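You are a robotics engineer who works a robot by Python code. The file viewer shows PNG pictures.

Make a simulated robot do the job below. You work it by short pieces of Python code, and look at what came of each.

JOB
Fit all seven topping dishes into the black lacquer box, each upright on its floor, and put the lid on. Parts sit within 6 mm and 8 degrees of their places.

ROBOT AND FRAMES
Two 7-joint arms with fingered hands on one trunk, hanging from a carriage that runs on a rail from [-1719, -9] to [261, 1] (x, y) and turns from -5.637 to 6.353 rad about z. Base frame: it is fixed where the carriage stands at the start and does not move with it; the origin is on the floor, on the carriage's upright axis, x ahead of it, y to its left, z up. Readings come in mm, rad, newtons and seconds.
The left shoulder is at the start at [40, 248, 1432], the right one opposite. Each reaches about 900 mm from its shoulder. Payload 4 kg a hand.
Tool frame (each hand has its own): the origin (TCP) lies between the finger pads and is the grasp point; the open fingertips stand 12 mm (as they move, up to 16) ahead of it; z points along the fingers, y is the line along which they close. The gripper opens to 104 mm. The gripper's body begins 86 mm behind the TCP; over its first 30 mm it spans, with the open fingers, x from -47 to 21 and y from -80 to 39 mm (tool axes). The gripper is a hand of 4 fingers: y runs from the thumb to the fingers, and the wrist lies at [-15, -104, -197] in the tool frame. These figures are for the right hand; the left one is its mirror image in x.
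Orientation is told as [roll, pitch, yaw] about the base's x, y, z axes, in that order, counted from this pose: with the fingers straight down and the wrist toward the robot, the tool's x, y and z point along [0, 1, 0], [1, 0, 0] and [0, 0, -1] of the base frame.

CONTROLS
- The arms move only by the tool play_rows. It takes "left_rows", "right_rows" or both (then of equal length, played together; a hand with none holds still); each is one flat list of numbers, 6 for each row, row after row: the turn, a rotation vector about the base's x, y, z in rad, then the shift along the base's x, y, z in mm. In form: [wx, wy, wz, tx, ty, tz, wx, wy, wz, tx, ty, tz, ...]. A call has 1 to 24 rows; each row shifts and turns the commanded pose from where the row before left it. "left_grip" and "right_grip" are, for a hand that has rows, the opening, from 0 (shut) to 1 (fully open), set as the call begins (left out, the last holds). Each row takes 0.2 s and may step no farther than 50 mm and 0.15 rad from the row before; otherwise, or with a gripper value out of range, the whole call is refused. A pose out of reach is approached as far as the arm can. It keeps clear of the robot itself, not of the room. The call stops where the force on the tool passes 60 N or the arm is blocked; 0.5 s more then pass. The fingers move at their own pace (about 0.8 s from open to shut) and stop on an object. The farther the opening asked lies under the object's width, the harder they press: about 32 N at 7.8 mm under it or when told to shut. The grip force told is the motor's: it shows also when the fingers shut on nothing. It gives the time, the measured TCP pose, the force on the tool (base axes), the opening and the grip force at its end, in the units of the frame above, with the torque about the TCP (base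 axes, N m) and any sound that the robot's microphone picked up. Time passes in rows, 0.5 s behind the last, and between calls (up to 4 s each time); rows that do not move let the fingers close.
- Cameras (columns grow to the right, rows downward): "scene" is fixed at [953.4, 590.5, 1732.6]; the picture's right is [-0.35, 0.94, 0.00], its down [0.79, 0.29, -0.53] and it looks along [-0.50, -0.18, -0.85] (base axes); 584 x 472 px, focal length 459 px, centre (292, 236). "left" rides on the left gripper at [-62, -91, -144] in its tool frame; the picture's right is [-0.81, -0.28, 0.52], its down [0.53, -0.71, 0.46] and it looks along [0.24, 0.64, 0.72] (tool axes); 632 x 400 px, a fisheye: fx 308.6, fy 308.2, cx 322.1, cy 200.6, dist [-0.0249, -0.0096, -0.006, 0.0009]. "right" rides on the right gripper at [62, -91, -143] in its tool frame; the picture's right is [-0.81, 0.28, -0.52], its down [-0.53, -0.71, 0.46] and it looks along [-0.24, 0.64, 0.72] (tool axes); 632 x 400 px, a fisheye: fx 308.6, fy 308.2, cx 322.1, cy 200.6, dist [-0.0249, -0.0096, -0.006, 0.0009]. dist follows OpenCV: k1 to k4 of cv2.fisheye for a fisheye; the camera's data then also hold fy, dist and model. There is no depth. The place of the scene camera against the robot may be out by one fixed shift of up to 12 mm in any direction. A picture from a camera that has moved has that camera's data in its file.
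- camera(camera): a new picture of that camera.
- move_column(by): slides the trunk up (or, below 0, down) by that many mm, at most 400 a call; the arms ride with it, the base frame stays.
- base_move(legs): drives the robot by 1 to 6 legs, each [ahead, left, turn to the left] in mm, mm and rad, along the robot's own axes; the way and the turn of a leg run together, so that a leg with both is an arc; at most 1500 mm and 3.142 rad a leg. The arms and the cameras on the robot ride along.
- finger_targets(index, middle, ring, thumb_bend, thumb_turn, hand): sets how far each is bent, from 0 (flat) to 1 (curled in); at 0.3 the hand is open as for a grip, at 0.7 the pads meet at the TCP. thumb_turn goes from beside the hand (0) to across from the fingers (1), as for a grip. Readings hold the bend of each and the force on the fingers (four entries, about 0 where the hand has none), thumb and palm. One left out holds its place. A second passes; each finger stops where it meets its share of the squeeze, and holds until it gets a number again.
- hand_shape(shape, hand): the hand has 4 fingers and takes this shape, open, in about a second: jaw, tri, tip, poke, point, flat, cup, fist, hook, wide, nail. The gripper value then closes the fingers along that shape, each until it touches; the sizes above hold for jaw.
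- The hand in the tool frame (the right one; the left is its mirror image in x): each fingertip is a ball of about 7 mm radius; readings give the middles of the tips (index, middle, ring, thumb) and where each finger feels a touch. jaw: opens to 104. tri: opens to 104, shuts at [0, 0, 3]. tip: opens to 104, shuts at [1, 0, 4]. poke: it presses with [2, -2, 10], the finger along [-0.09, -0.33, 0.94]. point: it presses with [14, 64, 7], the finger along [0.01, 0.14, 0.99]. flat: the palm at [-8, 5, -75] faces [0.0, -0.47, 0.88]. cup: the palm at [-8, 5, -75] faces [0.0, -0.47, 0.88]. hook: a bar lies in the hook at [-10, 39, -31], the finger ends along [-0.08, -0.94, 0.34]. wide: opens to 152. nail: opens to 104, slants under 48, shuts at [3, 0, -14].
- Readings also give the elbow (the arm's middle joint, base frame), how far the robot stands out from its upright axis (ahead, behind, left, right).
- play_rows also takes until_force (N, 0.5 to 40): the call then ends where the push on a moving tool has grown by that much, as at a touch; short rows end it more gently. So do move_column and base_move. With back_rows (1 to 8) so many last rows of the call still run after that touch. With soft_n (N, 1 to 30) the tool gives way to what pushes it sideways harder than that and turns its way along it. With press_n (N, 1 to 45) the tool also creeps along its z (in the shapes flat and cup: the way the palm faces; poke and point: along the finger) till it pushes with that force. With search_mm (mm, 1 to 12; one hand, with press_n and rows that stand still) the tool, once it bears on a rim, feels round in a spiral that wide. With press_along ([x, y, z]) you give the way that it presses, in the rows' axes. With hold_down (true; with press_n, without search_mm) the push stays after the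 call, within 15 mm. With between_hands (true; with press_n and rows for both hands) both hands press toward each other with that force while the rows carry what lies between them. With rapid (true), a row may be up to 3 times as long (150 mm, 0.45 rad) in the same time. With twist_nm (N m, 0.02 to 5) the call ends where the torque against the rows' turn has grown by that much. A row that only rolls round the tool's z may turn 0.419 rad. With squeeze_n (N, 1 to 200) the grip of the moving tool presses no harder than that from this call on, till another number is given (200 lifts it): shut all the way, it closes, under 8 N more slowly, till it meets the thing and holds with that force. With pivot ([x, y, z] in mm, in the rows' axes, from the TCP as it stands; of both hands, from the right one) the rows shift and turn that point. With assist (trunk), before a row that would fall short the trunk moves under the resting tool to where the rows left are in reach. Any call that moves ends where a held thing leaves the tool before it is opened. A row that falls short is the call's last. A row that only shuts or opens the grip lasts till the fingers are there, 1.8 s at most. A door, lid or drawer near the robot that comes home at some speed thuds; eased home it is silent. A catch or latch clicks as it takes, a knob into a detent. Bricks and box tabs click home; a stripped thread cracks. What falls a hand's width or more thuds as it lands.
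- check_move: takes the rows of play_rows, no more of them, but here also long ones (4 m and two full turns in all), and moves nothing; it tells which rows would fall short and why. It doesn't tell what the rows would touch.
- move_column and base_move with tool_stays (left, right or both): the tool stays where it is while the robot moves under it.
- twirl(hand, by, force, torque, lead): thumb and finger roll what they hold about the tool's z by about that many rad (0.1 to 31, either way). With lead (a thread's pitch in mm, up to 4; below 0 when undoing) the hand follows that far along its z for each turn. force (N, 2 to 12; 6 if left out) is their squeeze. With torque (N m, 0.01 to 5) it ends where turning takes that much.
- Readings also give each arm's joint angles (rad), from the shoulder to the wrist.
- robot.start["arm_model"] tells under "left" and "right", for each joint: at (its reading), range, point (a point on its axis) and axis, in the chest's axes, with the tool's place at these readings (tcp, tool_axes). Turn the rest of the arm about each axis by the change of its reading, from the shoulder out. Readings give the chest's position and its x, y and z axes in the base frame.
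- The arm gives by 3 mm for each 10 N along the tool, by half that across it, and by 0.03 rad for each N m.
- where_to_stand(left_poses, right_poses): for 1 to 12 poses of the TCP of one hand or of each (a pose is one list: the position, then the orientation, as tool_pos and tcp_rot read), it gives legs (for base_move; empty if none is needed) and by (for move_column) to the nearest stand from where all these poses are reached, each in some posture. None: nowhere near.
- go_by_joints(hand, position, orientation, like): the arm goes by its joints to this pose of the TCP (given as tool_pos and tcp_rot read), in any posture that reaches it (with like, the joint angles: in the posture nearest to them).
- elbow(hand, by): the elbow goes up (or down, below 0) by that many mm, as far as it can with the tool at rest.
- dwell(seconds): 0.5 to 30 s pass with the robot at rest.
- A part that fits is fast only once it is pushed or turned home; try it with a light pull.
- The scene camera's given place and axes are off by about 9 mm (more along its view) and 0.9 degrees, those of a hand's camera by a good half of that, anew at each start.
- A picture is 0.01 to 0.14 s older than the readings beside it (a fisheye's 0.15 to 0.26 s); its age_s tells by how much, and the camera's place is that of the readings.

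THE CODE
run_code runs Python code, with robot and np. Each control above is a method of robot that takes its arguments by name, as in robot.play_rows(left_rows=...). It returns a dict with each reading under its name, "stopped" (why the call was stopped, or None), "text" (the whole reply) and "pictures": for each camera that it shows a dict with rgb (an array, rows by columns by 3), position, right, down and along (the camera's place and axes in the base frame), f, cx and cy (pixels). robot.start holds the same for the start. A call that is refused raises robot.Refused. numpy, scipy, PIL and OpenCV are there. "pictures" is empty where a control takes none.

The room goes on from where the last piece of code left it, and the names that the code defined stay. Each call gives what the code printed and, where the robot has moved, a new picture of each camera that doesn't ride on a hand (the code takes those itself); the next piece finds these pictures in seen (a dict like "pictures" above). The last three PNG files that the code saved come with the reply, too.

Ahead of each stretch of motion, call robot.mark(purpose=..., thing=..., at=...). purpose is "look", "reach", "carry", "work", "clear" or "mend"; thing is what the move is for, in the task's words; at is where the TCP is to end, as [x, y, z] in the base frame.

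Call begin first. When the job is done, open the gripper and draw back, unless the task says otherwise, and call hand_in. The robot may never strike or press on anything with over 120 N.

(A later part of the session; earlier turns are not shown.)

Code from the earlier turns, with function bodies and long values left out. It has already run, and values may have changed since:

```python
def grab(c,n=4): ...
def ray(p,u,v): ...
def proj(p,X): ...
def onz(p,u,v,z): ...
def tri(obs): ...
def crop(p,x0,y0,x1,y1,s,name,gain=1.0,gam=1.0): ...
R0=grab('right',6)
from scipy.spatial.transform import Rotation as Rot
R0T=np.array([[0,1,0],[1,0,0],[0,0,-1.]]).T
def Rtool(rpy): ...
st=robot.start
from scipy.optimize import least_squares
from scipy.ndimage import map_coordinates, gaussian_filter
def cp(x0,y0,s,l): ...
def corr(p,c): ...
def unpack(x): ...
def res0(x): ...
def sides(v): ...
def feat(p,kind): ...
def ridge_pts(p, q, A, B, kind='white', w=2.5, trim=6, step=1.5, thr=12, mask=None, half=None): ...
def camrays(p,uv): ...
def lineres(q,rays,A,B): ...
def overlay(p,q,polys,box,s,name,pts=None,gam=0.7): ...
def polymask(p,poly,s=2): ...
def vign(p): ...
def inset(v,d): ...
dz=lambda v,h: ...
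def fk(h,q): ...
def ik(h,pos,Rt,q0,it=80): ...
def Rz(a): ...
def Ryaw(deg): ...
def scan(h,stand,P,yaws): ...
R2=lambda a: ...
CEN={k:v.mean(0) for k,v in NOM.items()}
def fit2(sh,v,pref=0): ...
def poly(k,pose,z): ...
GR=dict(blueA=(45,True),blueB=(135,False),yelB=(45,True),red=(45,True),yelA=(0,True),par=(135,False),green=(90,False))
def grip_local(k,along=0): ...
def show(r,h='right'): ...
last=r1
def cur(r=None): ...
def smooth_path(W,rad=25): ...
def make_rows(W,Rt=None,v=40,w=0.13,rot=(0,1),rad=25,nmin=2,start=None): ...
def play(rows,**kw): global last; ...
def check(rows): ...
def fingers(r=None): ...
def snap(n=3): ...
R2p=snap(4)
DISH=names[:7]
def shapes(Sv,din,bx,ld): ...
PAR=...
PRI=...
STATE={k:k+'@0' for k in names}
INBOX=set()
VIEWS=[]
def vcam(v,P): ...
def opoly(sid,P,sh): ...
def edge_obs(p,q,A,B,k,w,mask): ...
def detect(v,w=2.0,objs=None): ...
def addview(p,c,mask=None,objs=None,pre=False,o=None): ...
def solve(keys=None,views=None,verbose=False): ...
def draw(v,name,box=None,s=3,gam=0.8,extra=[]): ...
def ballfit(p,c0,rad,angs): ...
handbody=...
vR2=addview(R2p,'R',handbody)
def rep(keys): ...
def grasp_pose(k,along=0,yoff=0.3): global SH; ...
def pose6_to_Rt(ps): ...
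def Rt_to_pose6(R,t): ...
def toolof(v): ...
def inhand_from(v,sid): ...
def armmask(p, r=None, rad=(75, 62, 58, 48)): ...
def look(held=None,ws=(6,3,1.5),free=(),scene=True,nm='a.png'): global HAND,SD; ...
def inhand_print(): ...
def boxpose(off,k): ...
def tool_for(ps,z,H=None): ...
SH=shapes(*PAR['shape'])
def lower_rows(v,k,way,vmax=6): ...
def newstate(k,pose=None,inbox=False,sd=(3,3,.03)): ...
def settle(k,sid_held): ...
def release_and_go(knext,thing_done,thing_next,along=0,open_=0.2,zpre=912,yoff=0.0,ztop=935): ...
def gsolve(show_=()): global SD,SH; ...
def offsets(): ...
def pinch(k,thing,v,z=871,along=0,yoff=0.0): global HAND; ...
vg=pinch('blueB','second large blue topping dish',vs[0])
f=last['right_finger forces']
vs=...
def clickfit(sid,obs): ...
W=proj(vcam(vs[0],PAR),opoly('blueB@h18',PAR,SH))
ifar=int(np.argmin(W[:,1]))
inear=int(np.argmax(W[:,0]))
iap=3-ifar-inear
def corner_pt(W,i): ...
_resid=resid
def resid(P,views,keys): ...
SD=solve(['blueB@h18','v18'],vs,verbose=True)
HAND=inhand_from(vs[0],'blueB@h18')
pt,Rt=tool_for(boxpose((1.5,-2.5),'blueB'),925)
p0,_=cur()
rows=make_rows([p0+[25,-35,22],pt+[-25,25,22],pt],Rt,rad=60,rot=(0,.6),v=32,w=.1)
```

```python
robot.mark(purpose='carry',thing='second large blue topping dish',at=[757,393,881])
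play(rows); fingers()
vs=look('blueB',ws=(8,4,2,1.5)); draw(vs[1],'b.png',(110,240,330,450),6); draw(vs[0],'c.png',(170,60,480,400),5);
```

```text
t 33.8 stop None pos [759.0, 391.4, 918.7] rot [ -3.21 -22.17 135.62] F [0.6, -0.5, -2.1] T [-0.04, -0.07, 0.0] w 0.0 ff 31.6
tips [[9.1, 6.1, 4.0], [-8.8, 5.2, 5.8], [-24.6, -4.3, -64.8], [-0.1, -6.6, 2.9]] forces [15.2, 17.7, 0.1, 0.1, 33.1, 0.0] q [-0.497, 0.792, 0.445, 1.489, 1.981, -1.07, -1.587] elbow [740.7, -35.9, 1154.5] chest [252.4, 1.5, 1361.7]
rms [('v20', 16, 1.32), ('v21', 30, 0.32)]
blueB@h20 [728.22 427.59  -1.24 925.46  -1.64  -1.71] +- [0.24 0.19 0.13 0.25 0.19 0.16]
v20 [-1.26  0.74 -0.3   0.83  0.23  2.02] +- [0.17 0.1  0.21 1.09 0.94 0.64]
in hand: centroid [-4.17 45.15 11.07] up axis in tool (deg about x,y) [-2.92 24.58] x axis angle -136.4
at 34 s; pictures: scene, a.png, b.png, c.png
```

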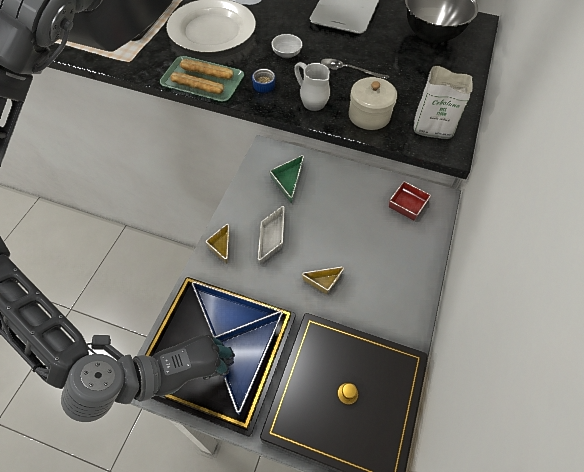

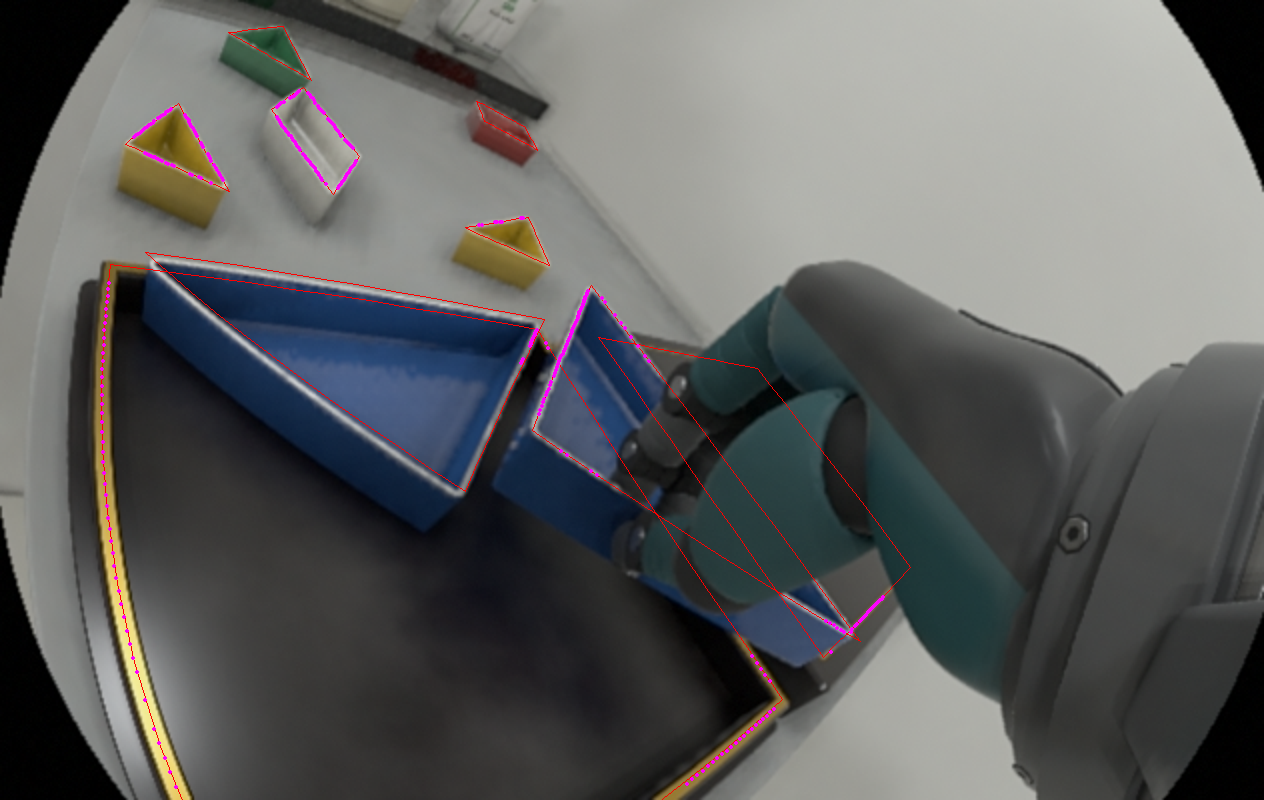

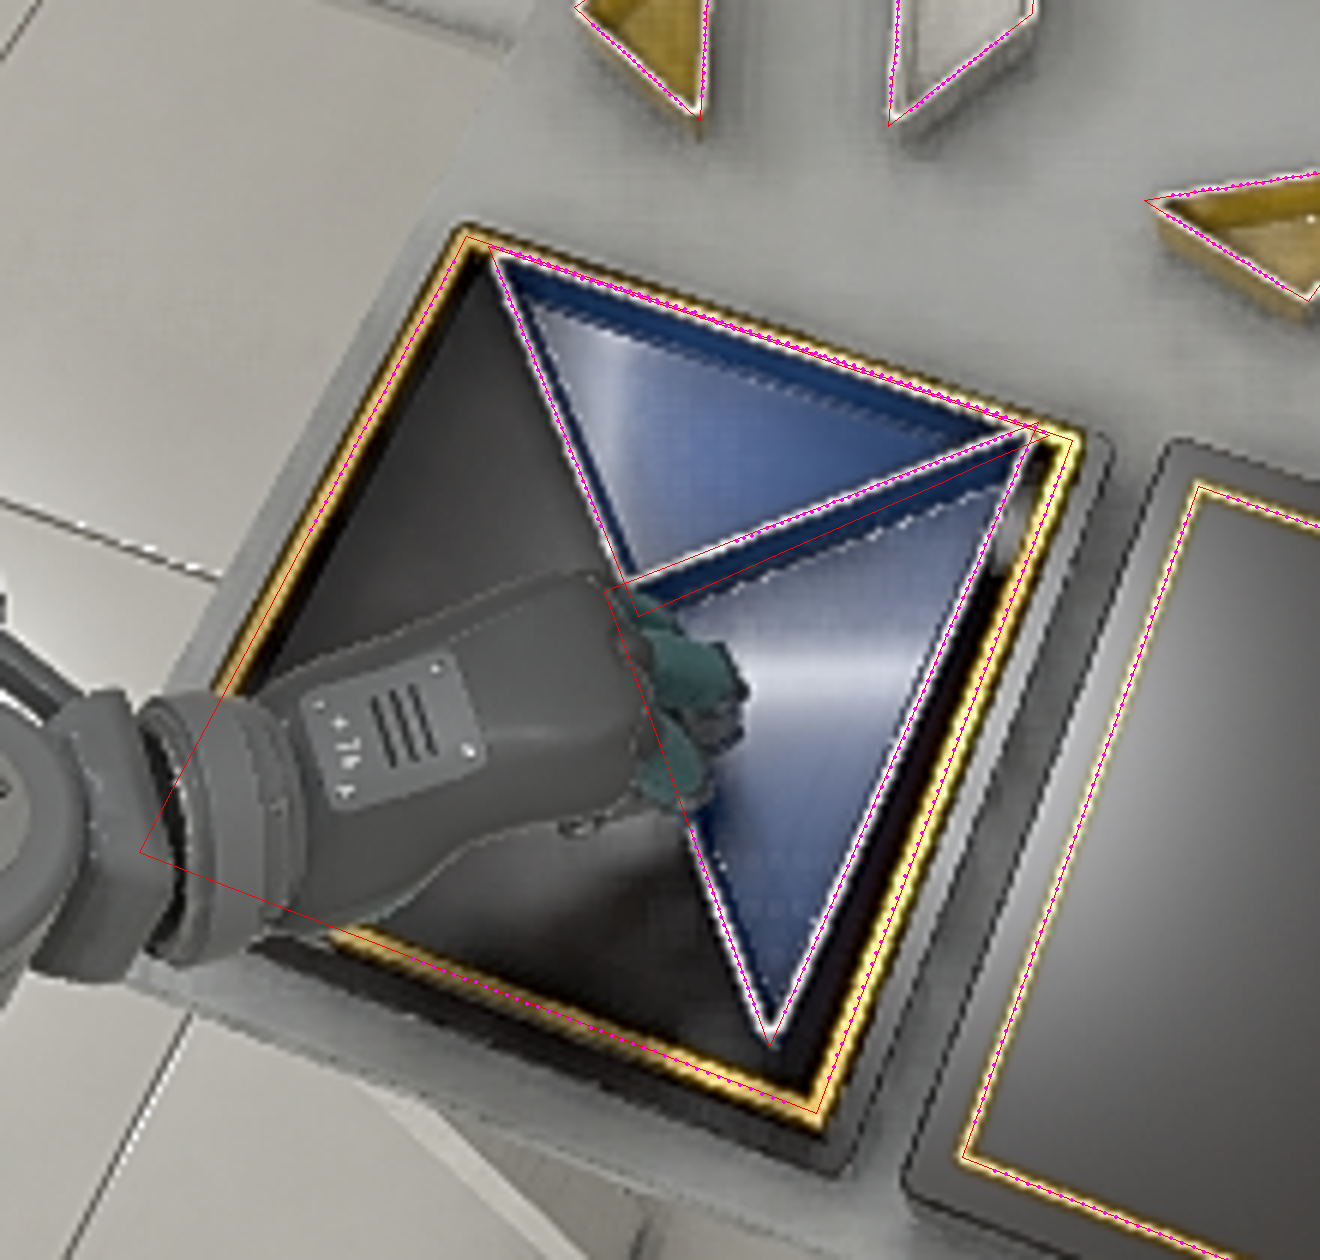

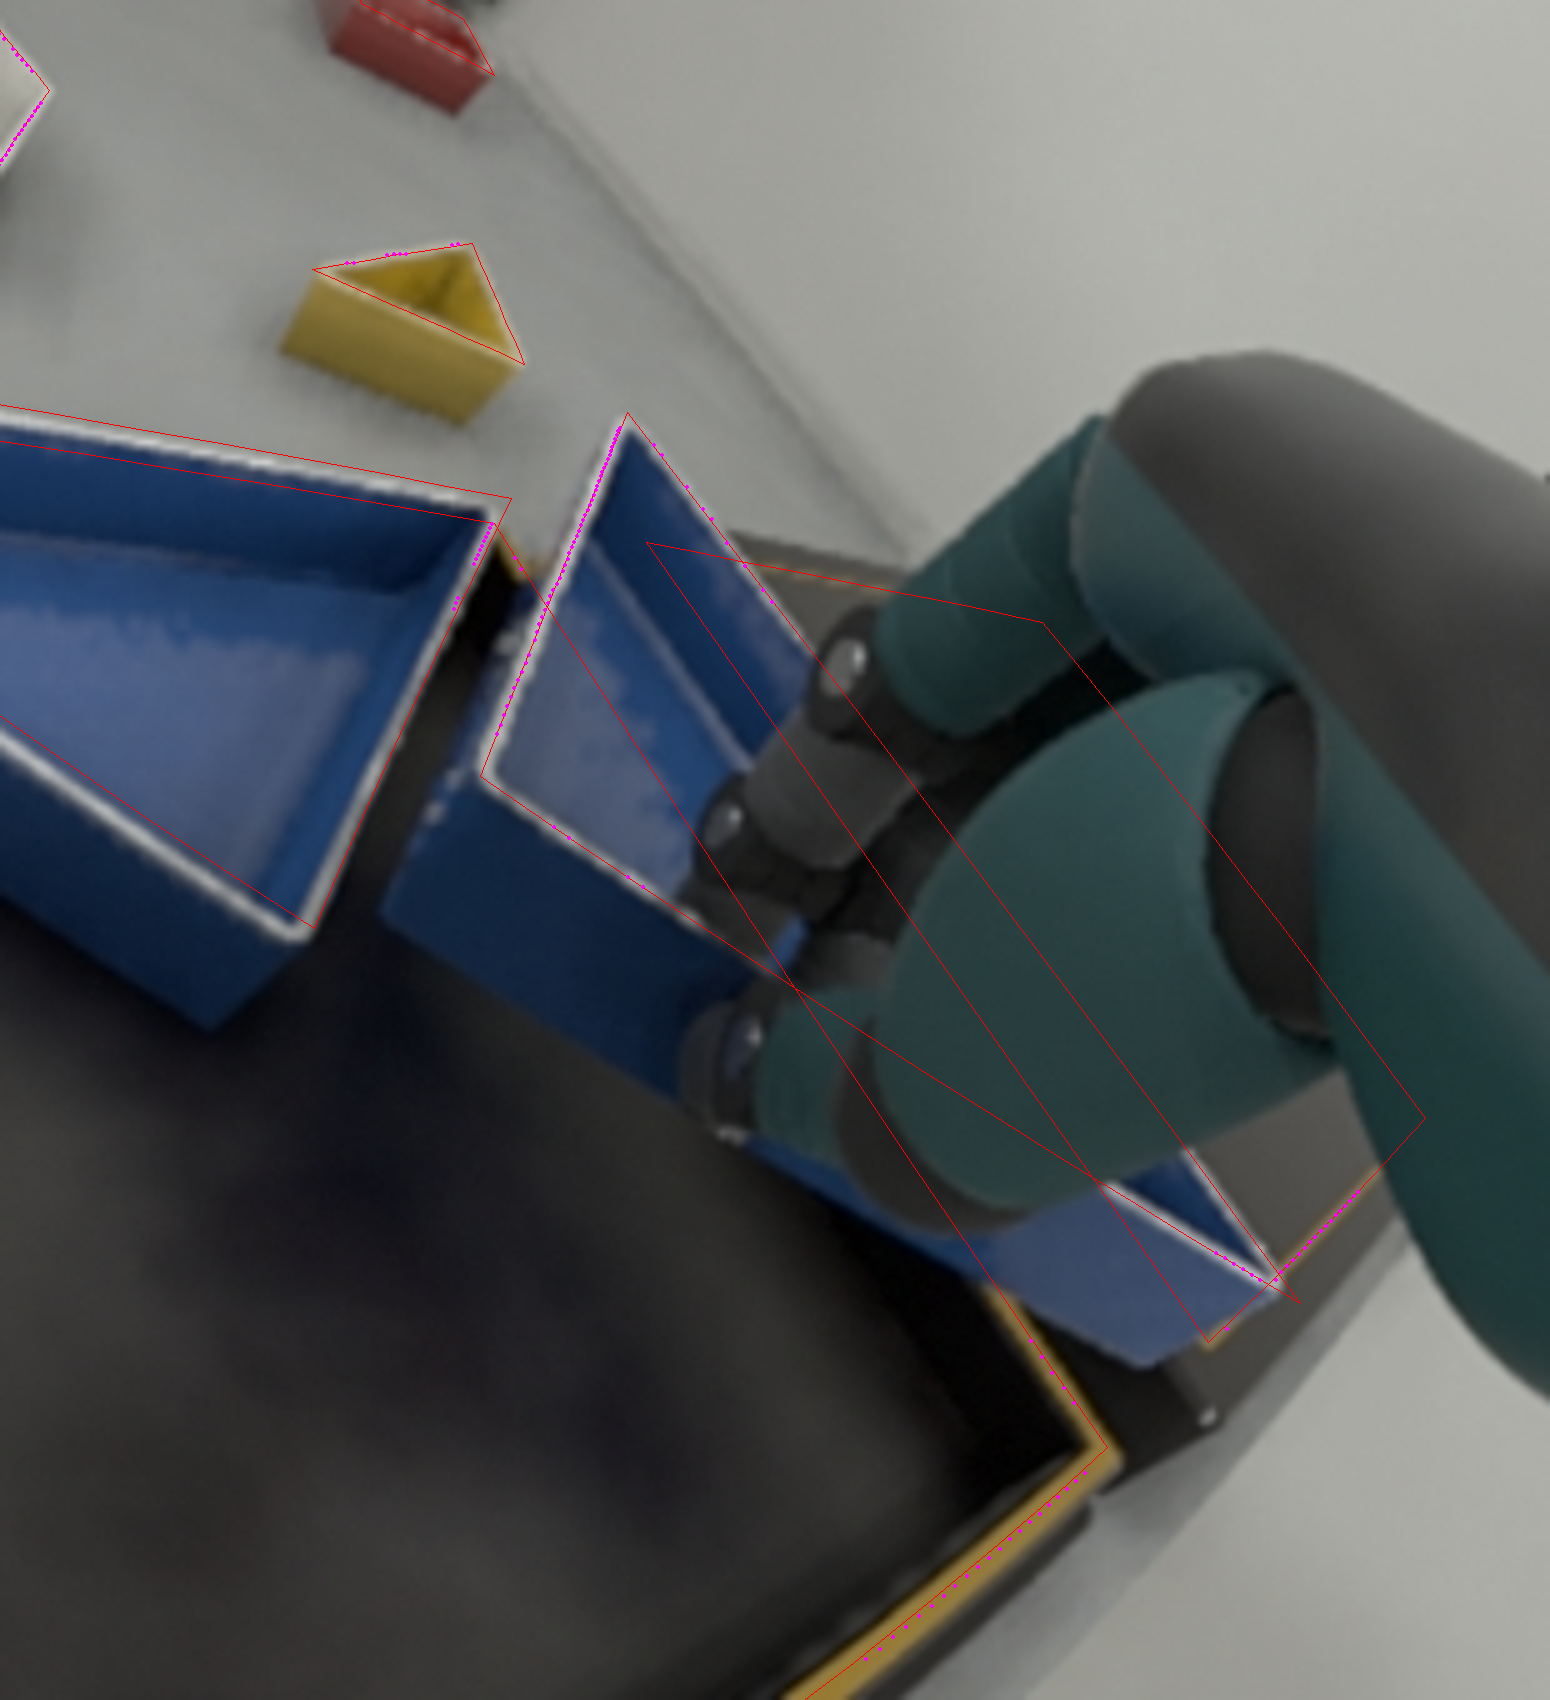

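```python
from scipy.spatial import cKDTree
def inside(poly2,pts):
    e=np.roll(poly2,-1,0)-poly2; d=pts[:,None,:]-poly2[None]; c=e[None,:,0]*d[...,1]-e[None,:,1]*d[...,0]
    return (c>0).all(1)|(c<0).all(1)
def occluded(X,cam,solids):
    occ=np.zeros(len(X),bool)
    for W,hgt in solids:
        n=np.cross(W[1]-W[0],W[2]-W[0]); n/=np.linalg.norm(n)*np.sign(n[2])
        for h in np.linspace(0,hgt,7):
            Wh=W-n*h; t=((Wh[0]-X)@n)/((cam-X)@n); Y=X+t[:,None]*(cam-X)
            occ|=(t*np.linalg.norm(cam-X,axis=1)>2.5)&inside(inset(Wh,-1.8)[:,:2],Y[:,:2])
    return occ
def detect(v,w=2.0):
    sh=shapes(*PAR['shape']); q=vcam(v,PAR); p=v['p']; v['obs']=[]
    Ws={sid:opoly(sid,PAR,sh) for sid in v['objs']}; E={}
    for sid,W in Ws.items():
        solids=[(W2,30 if s2.startswith('lid') else 24) for s2,W2 in Ws.items() if s2!=sid and not s2.startswith('box') and np.linalg.norm(W2.mean(0)-W.mean(0))<330]
        solids=[(inset(W2,-12) if h==30 else W2,h) for W2,h in solids]
        for i in range(len(W)):
            A,B=W[i],W[(i+1)%len(W)]; X=A+np.linspace(0,1,int(np.linalg.norm(B-A)*1.5))[:,None]*(B-A)
            front=(X-q['position'])@q['along']>10
            E[sid,i]=(proj(q,X),~occluded(X,q['position'],solids)&front,A,B)
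    for (sid,i),(uv,vis,A,B) in E.items():
        if vis.sum()<15 or (sid,i) in v.get('skip',()): continue
        k=sid.split('@')[0]; kind='gold' if k in('box','lid') else 'white'
        pts=ridge_pts(p,q,A,B,kind,w=w,mask=v['mask'],half=3.2 if k=='box' else 1.15,trim=8,thr=12 if k!='par' else 7)
        if len(pts)<6: continue
        d0,j=cKDTree(uv).query(pts[:,:2]); ok=vis[j]
        oth=[(u2[v2],s2.split('@')[0] in('box','lid')) for (s2,i2),(u2,v2,_,_) in E.items() if (s2,i2)!=(sid,i) and v2.any()]
        if oth:
            tr=cKDTree(np.concatenate([a for a,b in oth])); ok&=tr.query(uv[j])[0]>(3.2 if v['c']=='S' else 3.8)
            same=[a for a,b in oth if b==(kind=='gold')]
            if same: ok&=cKDTree(np.concatenate(same)).query(pts[:,:2])[0]>d0
        if kind=='white': ok&=map_coordinates(feat(p,'white'),[pts[:,1],pts[:,0]],order=1)>105
        pts=pts[ok]
        if len(pts)<6: continue
        rays=camrays(q,pts); best=None; rs=np.random.RandomState(0)
        for t in range(40):
            a,b=rs.choice(len(rays),2,replace=False); n=np.cross(rays[a],rays[b]); n/=np.linalg.norm(n)+1e-12
            inl=np.abs(rays@n)*q['f']<0.35
            if best is None or inl.sum()>best.sum(): best=inl
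        if best.sum()<6 or best.sum()<0.45*len(rays): continue
        rr=rays[best]; n=np.linalg.svd(rr)[2][2]; m=len(rr)
        e=rr[[int(m*.15),min(m-1,int(m*.85))]]; e=e-np.outer(e@n,n); e/=np.linalg.norm(e,axis=1)[:,None]
        v['obs'].append(dict(rays=e,n=m,pts=pts[best],sig=np.hypot(0.2 if k!='par' else .45,0.8/np.sqrt(m)),sid=sid,i=i))
import time; t0=time.time()
PAR['z'][3]=886.5; PAR[STATE['blueA']]=np.array([652.2,362.5,np.radians(.35)])
for v in VIEWS[9:]: detect(v,2.5 if v['c']!='S' else 1.5)
gsolve()
for v in VIEWS[15:]: detect(v,1.8 if v['c']!='S' else 1.3)
SD=solve(verbose=True); gsolve(['cS','cR','z','shape',STATE['box'],STATE['blueA'],'blueB@h20','v20']); offsets(); print(time.time()-t0)
HAND=inhand_from(vs[0],'blueB@h20'); inhand_print()
draw(vs[0],'a.png',(30,100,480,400),4);
```

```text
rms [('v0', 31, 0.23), ('v1', 23, 0.43), ('v2', 20, 0.28), ('v3', 13, 0.33), ('v4', 5, 0.38), ('v5', 8, 0.43), ('v6', 6, 0.24), ('v7', 8, 0.38), ('v8', 29, 0.29), ('v9', 16, 0.18), ('v10', 26, 0.16), ('v11', 14, 0.27), ('v12', 26, 0.27), ('v13', 14, 0.26), ('v14', 26, 0.29), ('v15', 12, 0.25), ('v16', 19, 0.34), ('v17', 11, 0.38), ('v18', 11, 0.78), ('v19', 19, 0.75), ('v20', 18, 0.59), ('v21', 29, 0.41)]
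cS [-6.04 -2.33 13.37 -1.57 19.35 -0.96] +- [0.98 0.97 0.93 0.97 1.   0.86]
cR [-0.45 -5.5  -3.98 -3.07  7.04  4.35] +- [0.34 0.28 0.44 0.76 0.84 0.87]
z [876.26 877.53 882.26 885.83] +- [0.52 0.53 0.53 0.54]
shape [210.15   2.11 219.33 214.09] +- [0.47 0.07 0.23 0.23]
box@13 [725.29 360.57   0.33] +- [0.32 0.32 0.07]
blueA@15 [652.64 362.58   0.34] +- [0.31 0.32 0.11]
blueB@h20 [728.36 428.06  -1.27 924.87  -1.69  -1.82] +- [0.38 0.37 0.14 0.55 0.19 0.16]
v20 [-0.52  0.44 -0.21  0.5  -0.85  0.82] +- [0.36 0.37 0.26 1.09 0.95 0.82]
   blueA offset [-2.59  2.42] deg 0.02
92.95737886428833
in hand: centroid [-4.2  45.8  12.02] up axis in tool (deg about x,y) [-2.9  24.64] x axis angle -136.46
at 34 s; pictures: a.png
```

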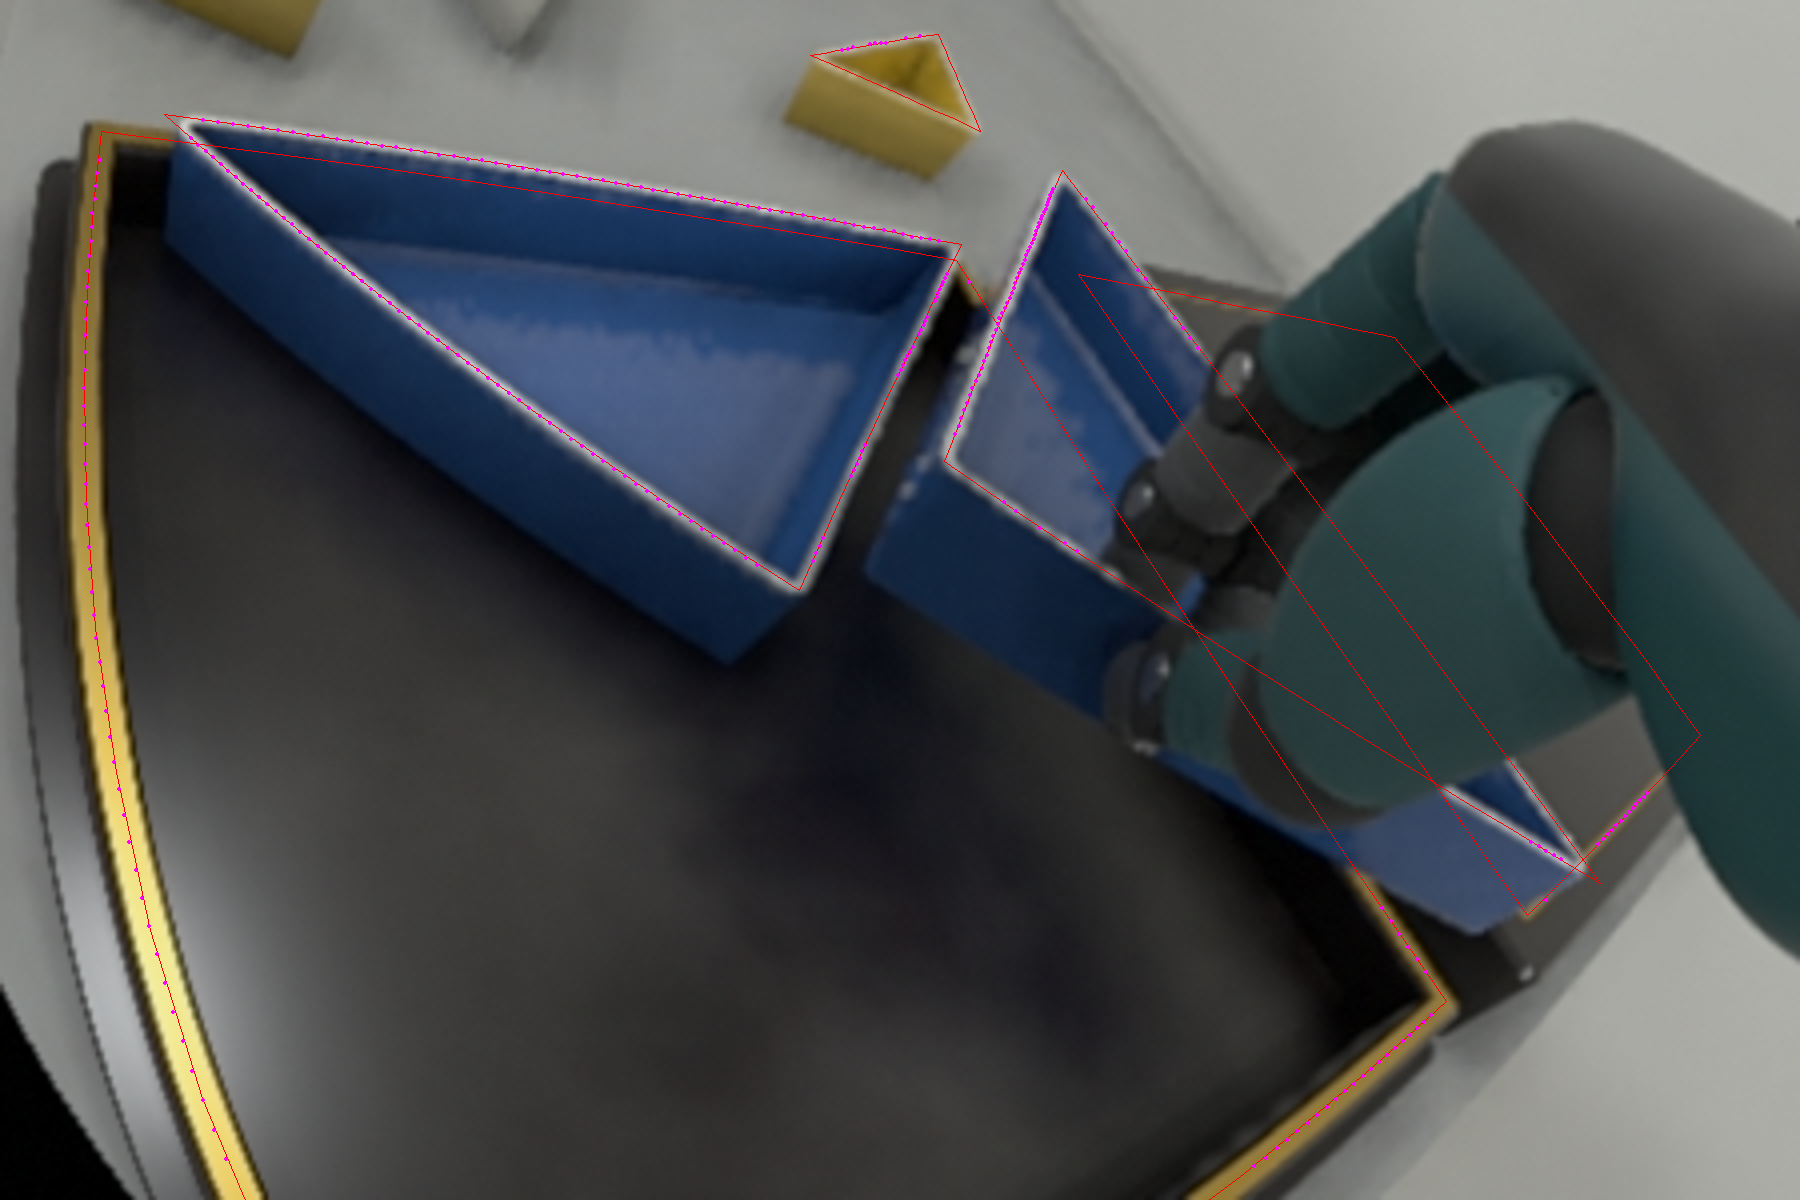

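```python
def held_off(k,sid):
    b=PAR[STATE['box']]; ps=PAR[sid]; print('held offset',R2(-b[2])@(ps[:2]-b[:2])-CEN[k]*PAR['shape'][0]/209,'deg',round(np.degrees(ps[2]-b[2]),2),'z',round(ps[3],1),'tilt',np.degrees(ps[4:]))
rows,pe=lower_rows(vs[0],'blueB',[(boxpose((4,-1),'blueB'),912),(boxpose((4,-1),'blueB'),891)])
robot.mark(purpose='carry',thing='second large blue topping dish',at=[float(a) for a in pe+[-6,3,-5]])
play(rows,until_force=3); fingers()
t0=time.time(); vs=look('blueB',ws=(5,2.5,1.5)); held_off('blueB',vs[0]['objs'][-1]); print(time.time()-t0)
draw(vs[0],'a.png',(30,60,480,400),4);
```

```text
t 36.0 stop None pos [759.2, 394.5, 883.3] rot [ -3.32 -24.47 137.11] F [0.0, -0.1, -2.1] T [-0.02, -0.02, -0.01] w 0.0 ff 32.1
tips [[9.1, 6.1, 4.0], [-8.9, 5.2, 5.2], [-24.6, -4.3, -64.8], [-0.1, -6.6, 2.9]] forces [15.2, 17.7, 0.0, 0.0, 33.0, 0.0] q [-0.382, 0.745, 0.372, 1.333, 1.995, -1.127, -1.723] elbow [727.1, -13.5, 1135.6] chest [252.4, 1.5, 1361.7]
rms [('v22', 14, 0.69), ('v23', 28, 0.32)]
blueB@h22 [728.15 430.41  -0.1  889.31   0.15   0.02] +- [0.21 0.21 0.14 0.23 0.19 0.14]
v22 [ 2.6  -0.55  1.17 -0.4  -0.32 -1.06] +- [0.1  0.07 0.15 1.08 0.79 0.68]
in hand: centroid [-2.83 47.04 16.25] up axis in tool (deg about x,y) [-2.92 24.32] x axis angle -136.22
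held offset [ 3.26 -0.23] deg -0.42 z 889.3 tilt [0.15 0.02]
17.82523202896118
at 36 s; pictures: scene, a.png
```

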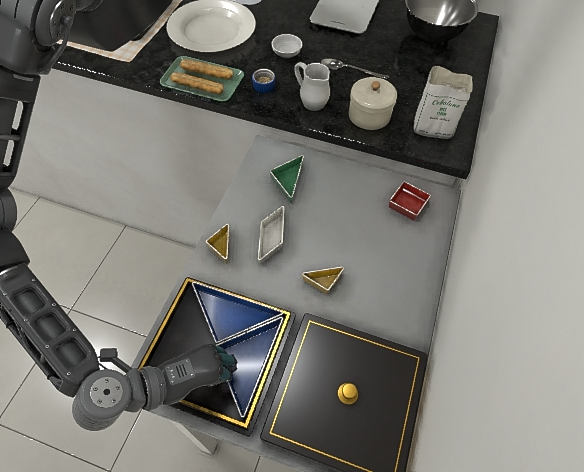

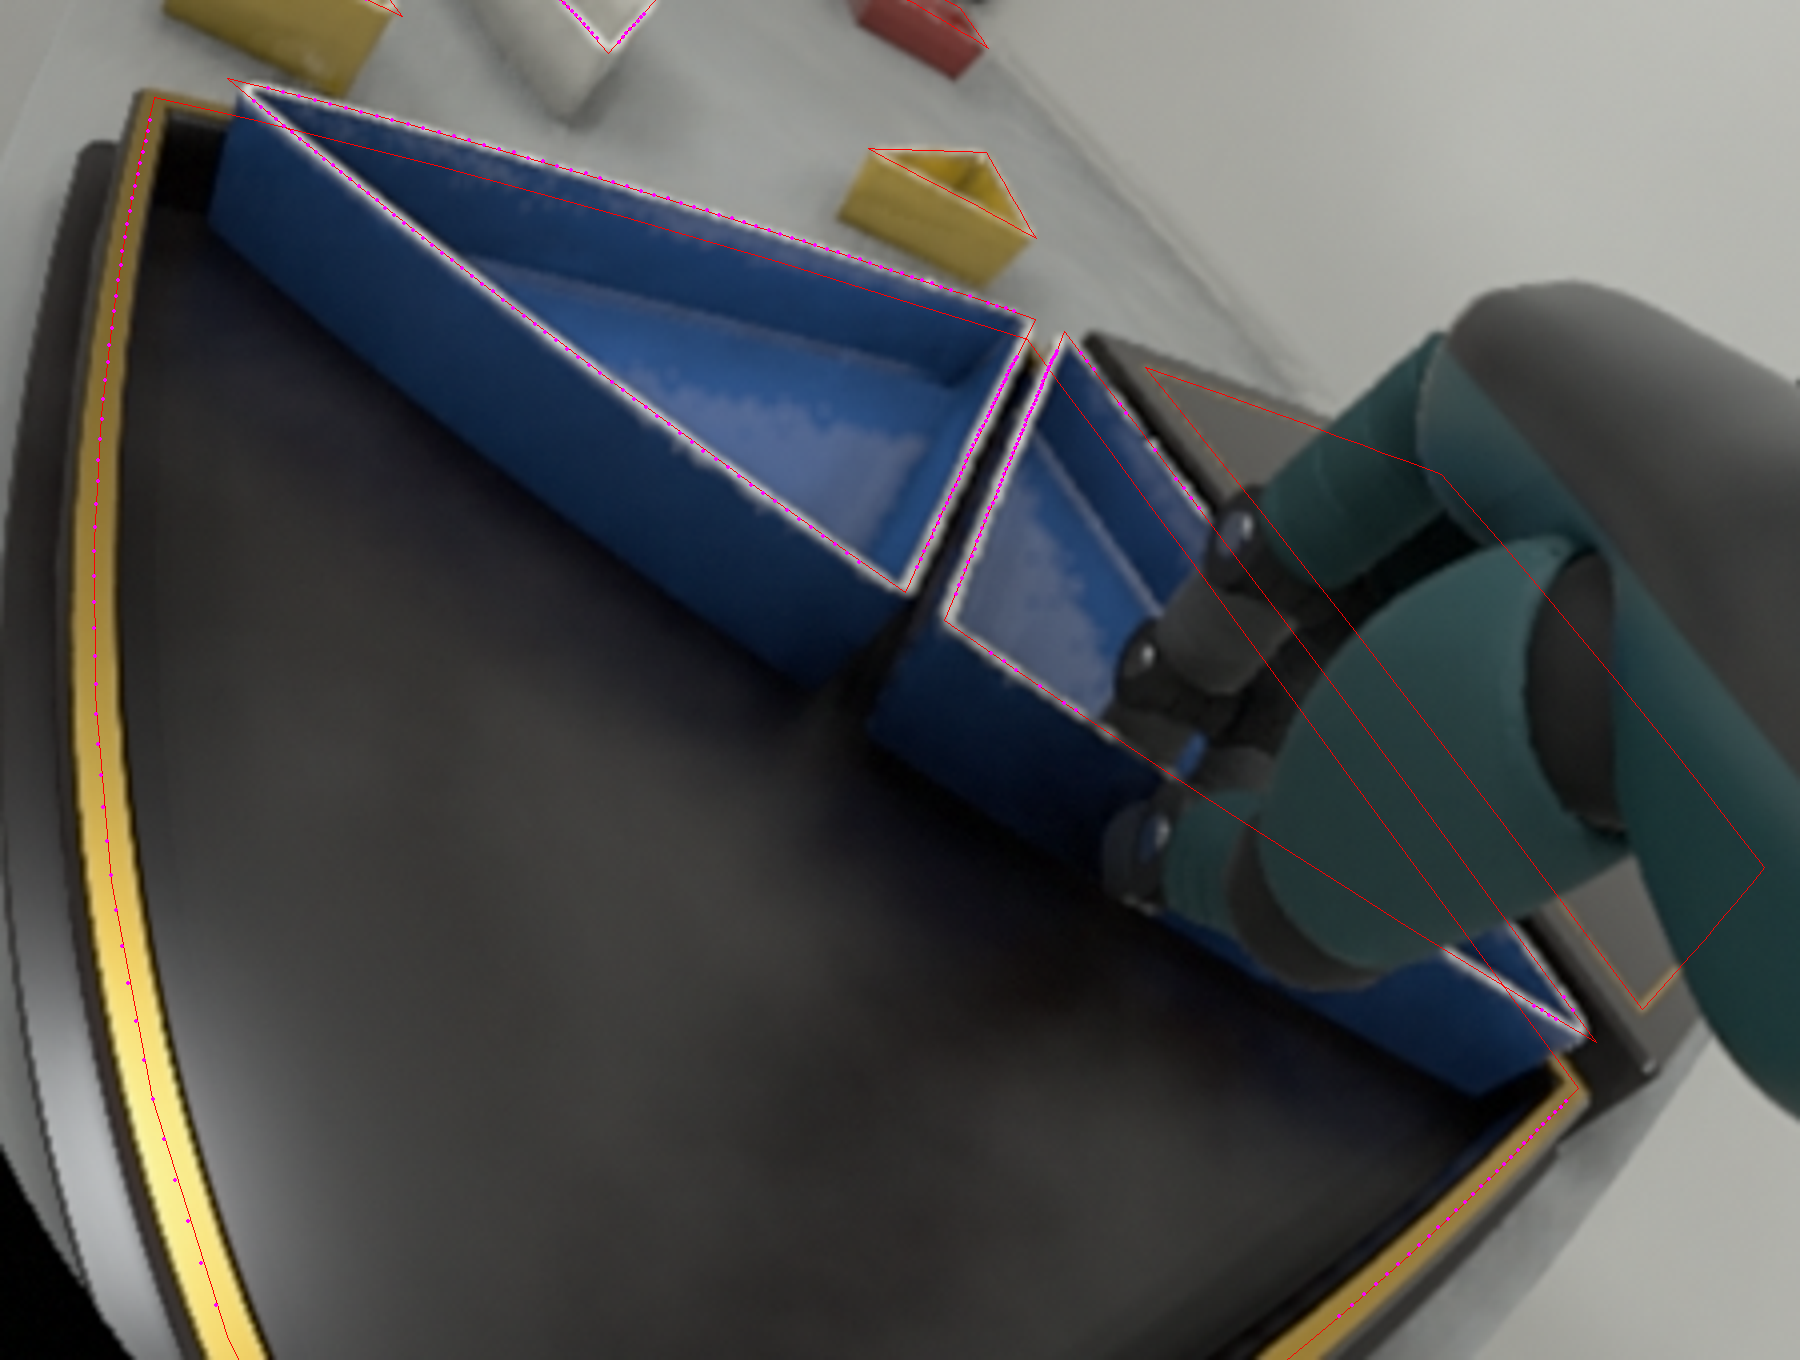

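```python
def camM(p):
    M=np.stack([p['right'],p['down'],p['along']],1); U,_,Vt=np.linalg.svd(M); return U@Vt
ms=[]
for v in VIEWS:
    if v['c']=='R' and 'tool' in v['p']:
        p=v['p']; pos,Rc=p['tool']; m=Rc.T@(p['position']-pos); Rm=Rc.T@camM(p); ms.append((m,Rm)); print(v['id'],m,np.degrees(Rot.from_matrix(Rm@ms[0][1].T).as_rotvec()),PAR[v['id']][:3])
pos,Rc=cur(st); print('start',Rc.T@(R0['position']-pos),np.degrees(Rot.from_matrix(Rc.T@camM(R0)@ms[0][1].T).as_rotvec()))
```

```text
v3 [  61.7   -89.41 -145.49] [0. 0. 0.] [-0.45 -2.05 -0.55]
v5 [  61.88  -92.24 -144.02] [0.04 0.17 0.05] [-0.28  0.27  1.53]
v6 [  62.05  -90.9  -145.42] [ 0.14  0.11 -0.13] [ 0.08 -0.93  1.31]
v7 [  59.5   -92.29 -144.39] [-0.06  0.13 -0.13] [-1.24  0.26 -2.11]
v9 [  61.41  -90.51 -144.83] [ 0.02  0.2  -0.1 ] [-0.56  0.46 -0.03]
v11 [  62.81  -91.55 -144.37] [ 0.03 -0.02 -0.1 ] [-0.13 -0.12  0.52]
v13 [  62.82  -92.42 -144.9 ] [-0.09  0.15 -0.04] [ 0.53 -0.09 -0.56]
v15 [  63.92  -90.93 -144.09] [-0.08  0.07  0.11] [0.34 1.72 1.29]
v17 [  61.92  -89.57 -142.97] [-0.08 -0.05 -0.03] [ 0.18 -1.    1.55]
v18 [  60.77  -90.21 -143.82] [-0.02  0.11 -0.09] [ 0.46 -0.34 -2.36]
v20 [  60.19  -90.89 -145.49] [ 0.05  0.17 -0.05] [-0.52  0.44 -0.21]
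v22 [  61.92  -91.07 -142.06] [-0.11  0.13 -0.12] [ 2.6  -0.55  1.17]
start [  62.31  -90.82 -144.99] [ 0.1   0.16 -0.07]
at 36 s; pictures: none, as the robot has not moved
```

```python
MT=np.mean([m for m,_ in ms],0); MR=Rot.from_matrix([R_ for _,R_ in ms]).mean().as_matrix(); print(MT)
def tool_from_pic(p):
    Rc=camM(p)@MR.T; return p['position']-Rc@MT,Rc
def snap(n=3):
    p=grab('right',n); p['tool']=tool_from_pic(p); p['read']=cur(); p['tips']=np.array(last['right_fingertips']); return p
def toolof(v):
    n=PAR[v['id']]; Rn=Rot.from_rotvec(n[3:]*1e-3).as_matrix(); pos,Rc=v['p']['tool']
    return v['o']+Rn@(pos-v['o'])+n[:3],Rn@Rc
for v in VIEWS:
    if v['c']=='R' and 'tool' in v['p']:
        p=v['p']; p['read']=p['tool']; p['tool']=tool_from_pic(p)
        PRI[v['id']]=(np.r_[(p['read'][0]-p['tool'][0])/2,0,0,0],np.array([.7,.7,.7,1.3,1.3,1.3]))
Tw=R2p['tips']@R2p['tool'][1].T+R2p['tool'][0]; vR2['owntips']=[(Tw[i],a[1],0.8) for i,a in enumerate(vR2['owntips'])]
gsolve(['cS','cR','z','shape',STATE['box'],STATE['blueA'],'v22']); offsets()
for i,sid in [(7,'blueA@h7'),(9,'blueA@h9'),(11,'blueA@h11'),(20,'blueB@h20'),(22,'blueB@h22')]:
    HAND=inhand_from(VIEWS[i],sid); inhand_print()
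held_off('blueB','blueB@h22')
print([np.round(toolof(VIEWS[i])[0],1).tolist() for i in (15,17,18,20,22)])
rows,pe=lower_rows(vs[0],'blueB',[(boxpose((-2.0,1.6),'blueB'),887.5),(boxpose((-2.0,1.6),'blueB'),882)],vmax=3)
robot.mark(purpose='carry',thing='second large blue topping dish',at=[float(a) for a in pe+[0,0,4]])
play(rows,until_force=3.5); fingers()
vs=look('blueB',ws=(4,2,1.5)); held_off('blueB',vs[0]['objs'][-1])
draw(vs[0],'a.png',(30,60,480,400),4);
```

```text
[  61.74  -91.   -144.32]
cS [-7.21 -1.55 15.29 -0.98 20.28  0.05] +- [0.95 0.95 0.92 0.93 0.94 0.8 ]
cR [-0.98 -4.87 -3.97 -3.68  7.63  5.35] +- [0.34 0.3  0.47 0.69 0.76 0.78]
z [875.89 877.14 881.88 885.43] +- [0.52 0.53 0.53 0.52]
shape [209.96   2.12 218.92 213.72] +- [0.44 0.06 0.22 0.21]
box@13 [724.88 360.07   0.26] +- [0.35 0.35 0.06]
blueA@15 [652.32 362.11   0.29] +- [0.33 0.34 0.09]
v22 [ 1.83 -0.68  1.45 -0.02 -0.66 -0.75] +- [0.38 0.37 0.3  1.05 0.91 0.81]
   blueA offset [-2.56  2.38] deg 0.03
in hand: centroid [ -0.98 -47.41  -2.07] up axis in tool (deg about x,y) [ 0.56 -5.33] x axis angle 135.85
in hand: centroid [ -1.16 -47.67  -1.28] up axis in tool (deg about x,y) [ 0.31 -6.7 ] x axis angle 135.79
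in hand: centroid [ -0.7  -47.85  -1.71] up axis in tool (deg about x,y) [ 0.48 -6.24] x axis angle 135.86
in hand: centroid [-2.83 44.91 13.2 ] up axis in tool (deg about x,y) [-2.87 24.6 ] x axis angle -136.37
in hand: centroid [-3.23 45.87 14.46] up axis in tool (deg about x,y) [-2.96 24.42] x axis angle -136.09
held offset [ 3.34 -0.28] deg -0.42 z 889.0 tilt [0.14 0.02]
[[509.9, 641.5, 911.7], [511.4, 637.8, 872.1], [512.8, 634.0, 930.3], [758.9, 392.4, 919.5], [760.1, 394.4, 882.9]]
t 37.6 stop stopped in row 5 (right hand): the force on the tool changed by as much as was asked; the commanded pose now lies on the row's line, as far along as the tool got pos [754.2, 396.8, 878.8] rot [ -2.81 -24.52 137.57] F [-0.5, -0.8, -0.1] T [-0.06, -0.04, 0.0] w 0.0 ff 32.0
tips [[9.1, 6.1, 4.0], [-9.4, 5.2, 4.7], [-24.6, -4.3, -64.8], [-0.1, -6.6, 2.9]] forces [15.2, 19.2, 0.0, 0.0, 34.7, 0.0] q [-0.365, 0.742, 0.356, 1.323, 1.99, -1.134, -1.721] elbow [728.6, -11.0, 1134.4] chest [252.5, 1.5, 1361.6]
rms [('v24', 14, 0.67), ('v25', 28, 0.28)]
blueB@h24 [722.87 431.68  -0.01 885.48   0.04   0.24] +- [0.22 0.24 0.17 0.26 0.2  0.18]
v24 [ 1.38  0.02 -0.27  0.5  -1.06 -0.19] +- [0.09 0.07 0.14 1.1  0.78 0.68]
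in hand: centroid [-3.45 45.73 14.13] up axis in tool (deg about x,y) [-2.72 24.34] x axis angle -135.77
held offset [-1.68  1.64] deg -0.28 z 885.5 tilt [0.04 0.24]
at 38 s; pictures: scene, a.png
```

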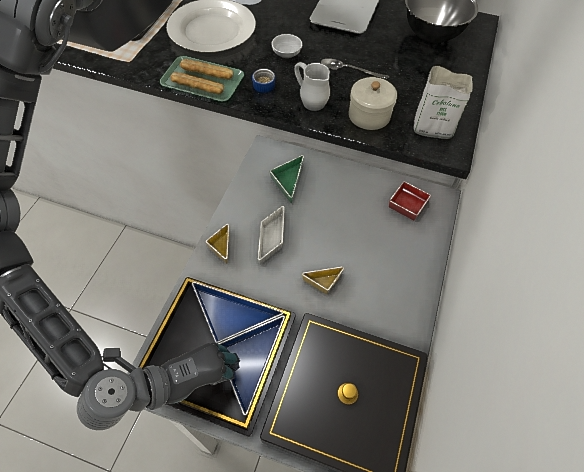

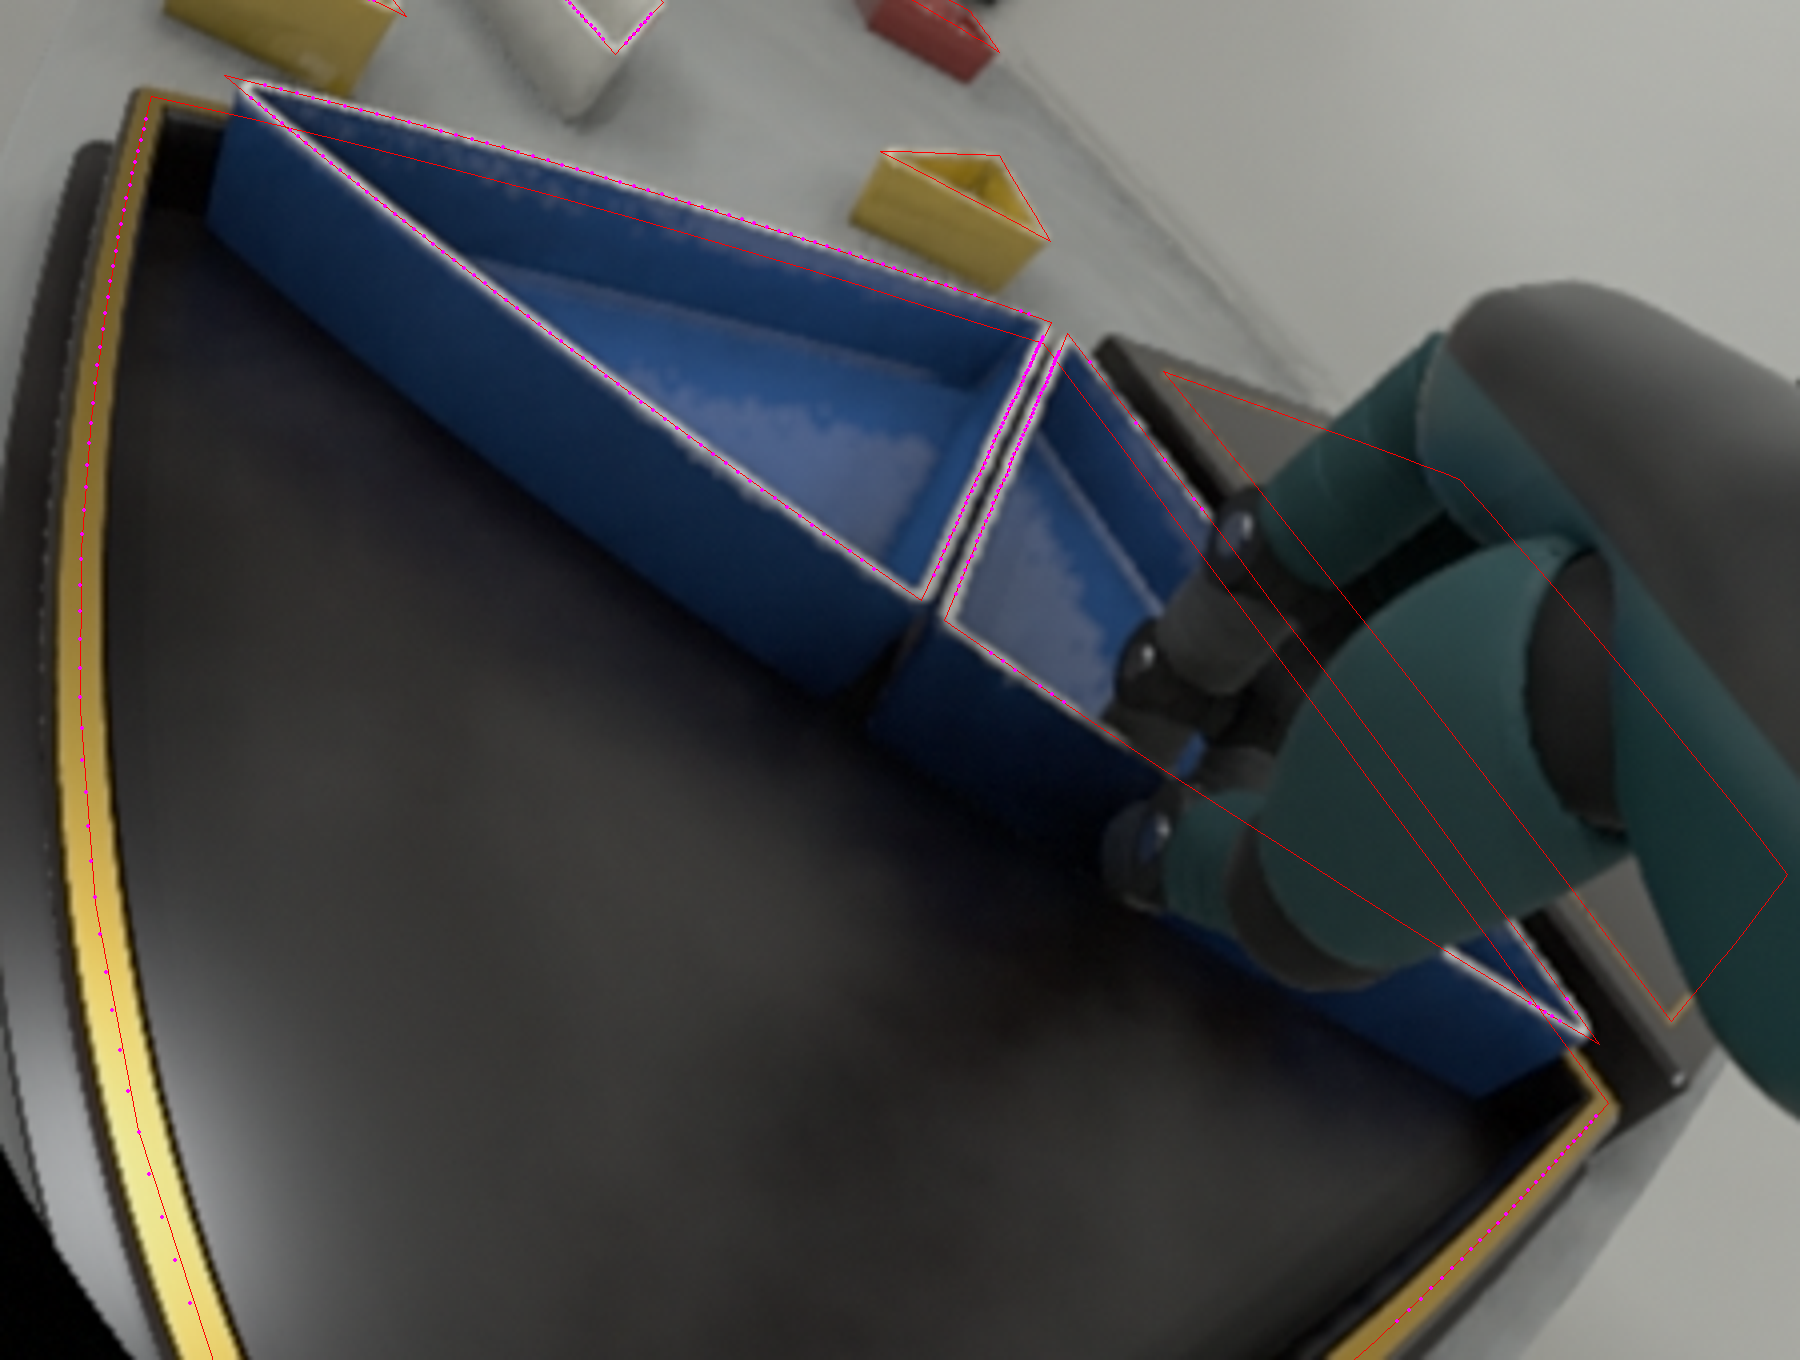

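```python
settle('blueB','blueB@h24')
GR['green']=(135,True); GR['par']=(0,True)
ps=PAR[STATE['par']].copy(); ps[2]+=np.pi; newstate('par',ps,sd=(1,1,.01))
rows,pk,yk,t=release_and_go('green',0,0); print(pk,yk)
if 'every row' in t:
    robot.mark(purpose='reach',thing='green topping dish',at=[float(pk[0]),float(pk[1]),870])
    play(rows,right_grip=0.17); fingers()
    vs=look(None,ws=(5,2.5,1.5),free=['blueB']); draw(vs[1],'b.png',(110,240,330,450),5); offsets()
```

```text
check: 17 every row is in reach
right fingertips at the last pose, as now bent (base frame): [[269.0, 375.0, 908.0], [287.0, 376.0, 909.0], [304.0, 369.0, 978.0], [280.0, 364.0, 910.0]]
[279.31 370.39] 97.22984200546969
t 42.1 stop None pos [279.0, 372.2, 911.4] rot [-0.4  -0.06 97.06] F [0.5, -0.9, -0.4] T [0.02, 0.02, 0.0] w 20.0 ff 0.0
tips [[9.1, 16.1, 4.1], [-8.7, 16.6, 3.8], [-25.2, -6.8, -55.5], [0.2, -17.2, 3.0]] forces [0.0, 0.0, 0.1, 0.0, 0.0, 0.1] q [-0.138, 0.216, -0.731, 2.103, -0.325, -1.337, 0.649] elbow [552.3, 21.3, 1040.1] chest [252.4, 1.6, 1361.4]
rms [('v26', 10, 0.76), ('v27', 27, 0.27)]
blueB@26 [722.5  431.45   0.77] +- [0.55 0.31 0.24]
v26 [ 0.79 -0.81  0.46 -0.5  -3.46  1.43] +- [0.14 0.11 0.26 1.1  1.22 0.71]
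   blueA offset [-2.56  2.38] deg 0.03
   blueB offset [-2.04  1.4 ] deg 0.5
at 42 s; pictures: scene, a.png, b.png
```

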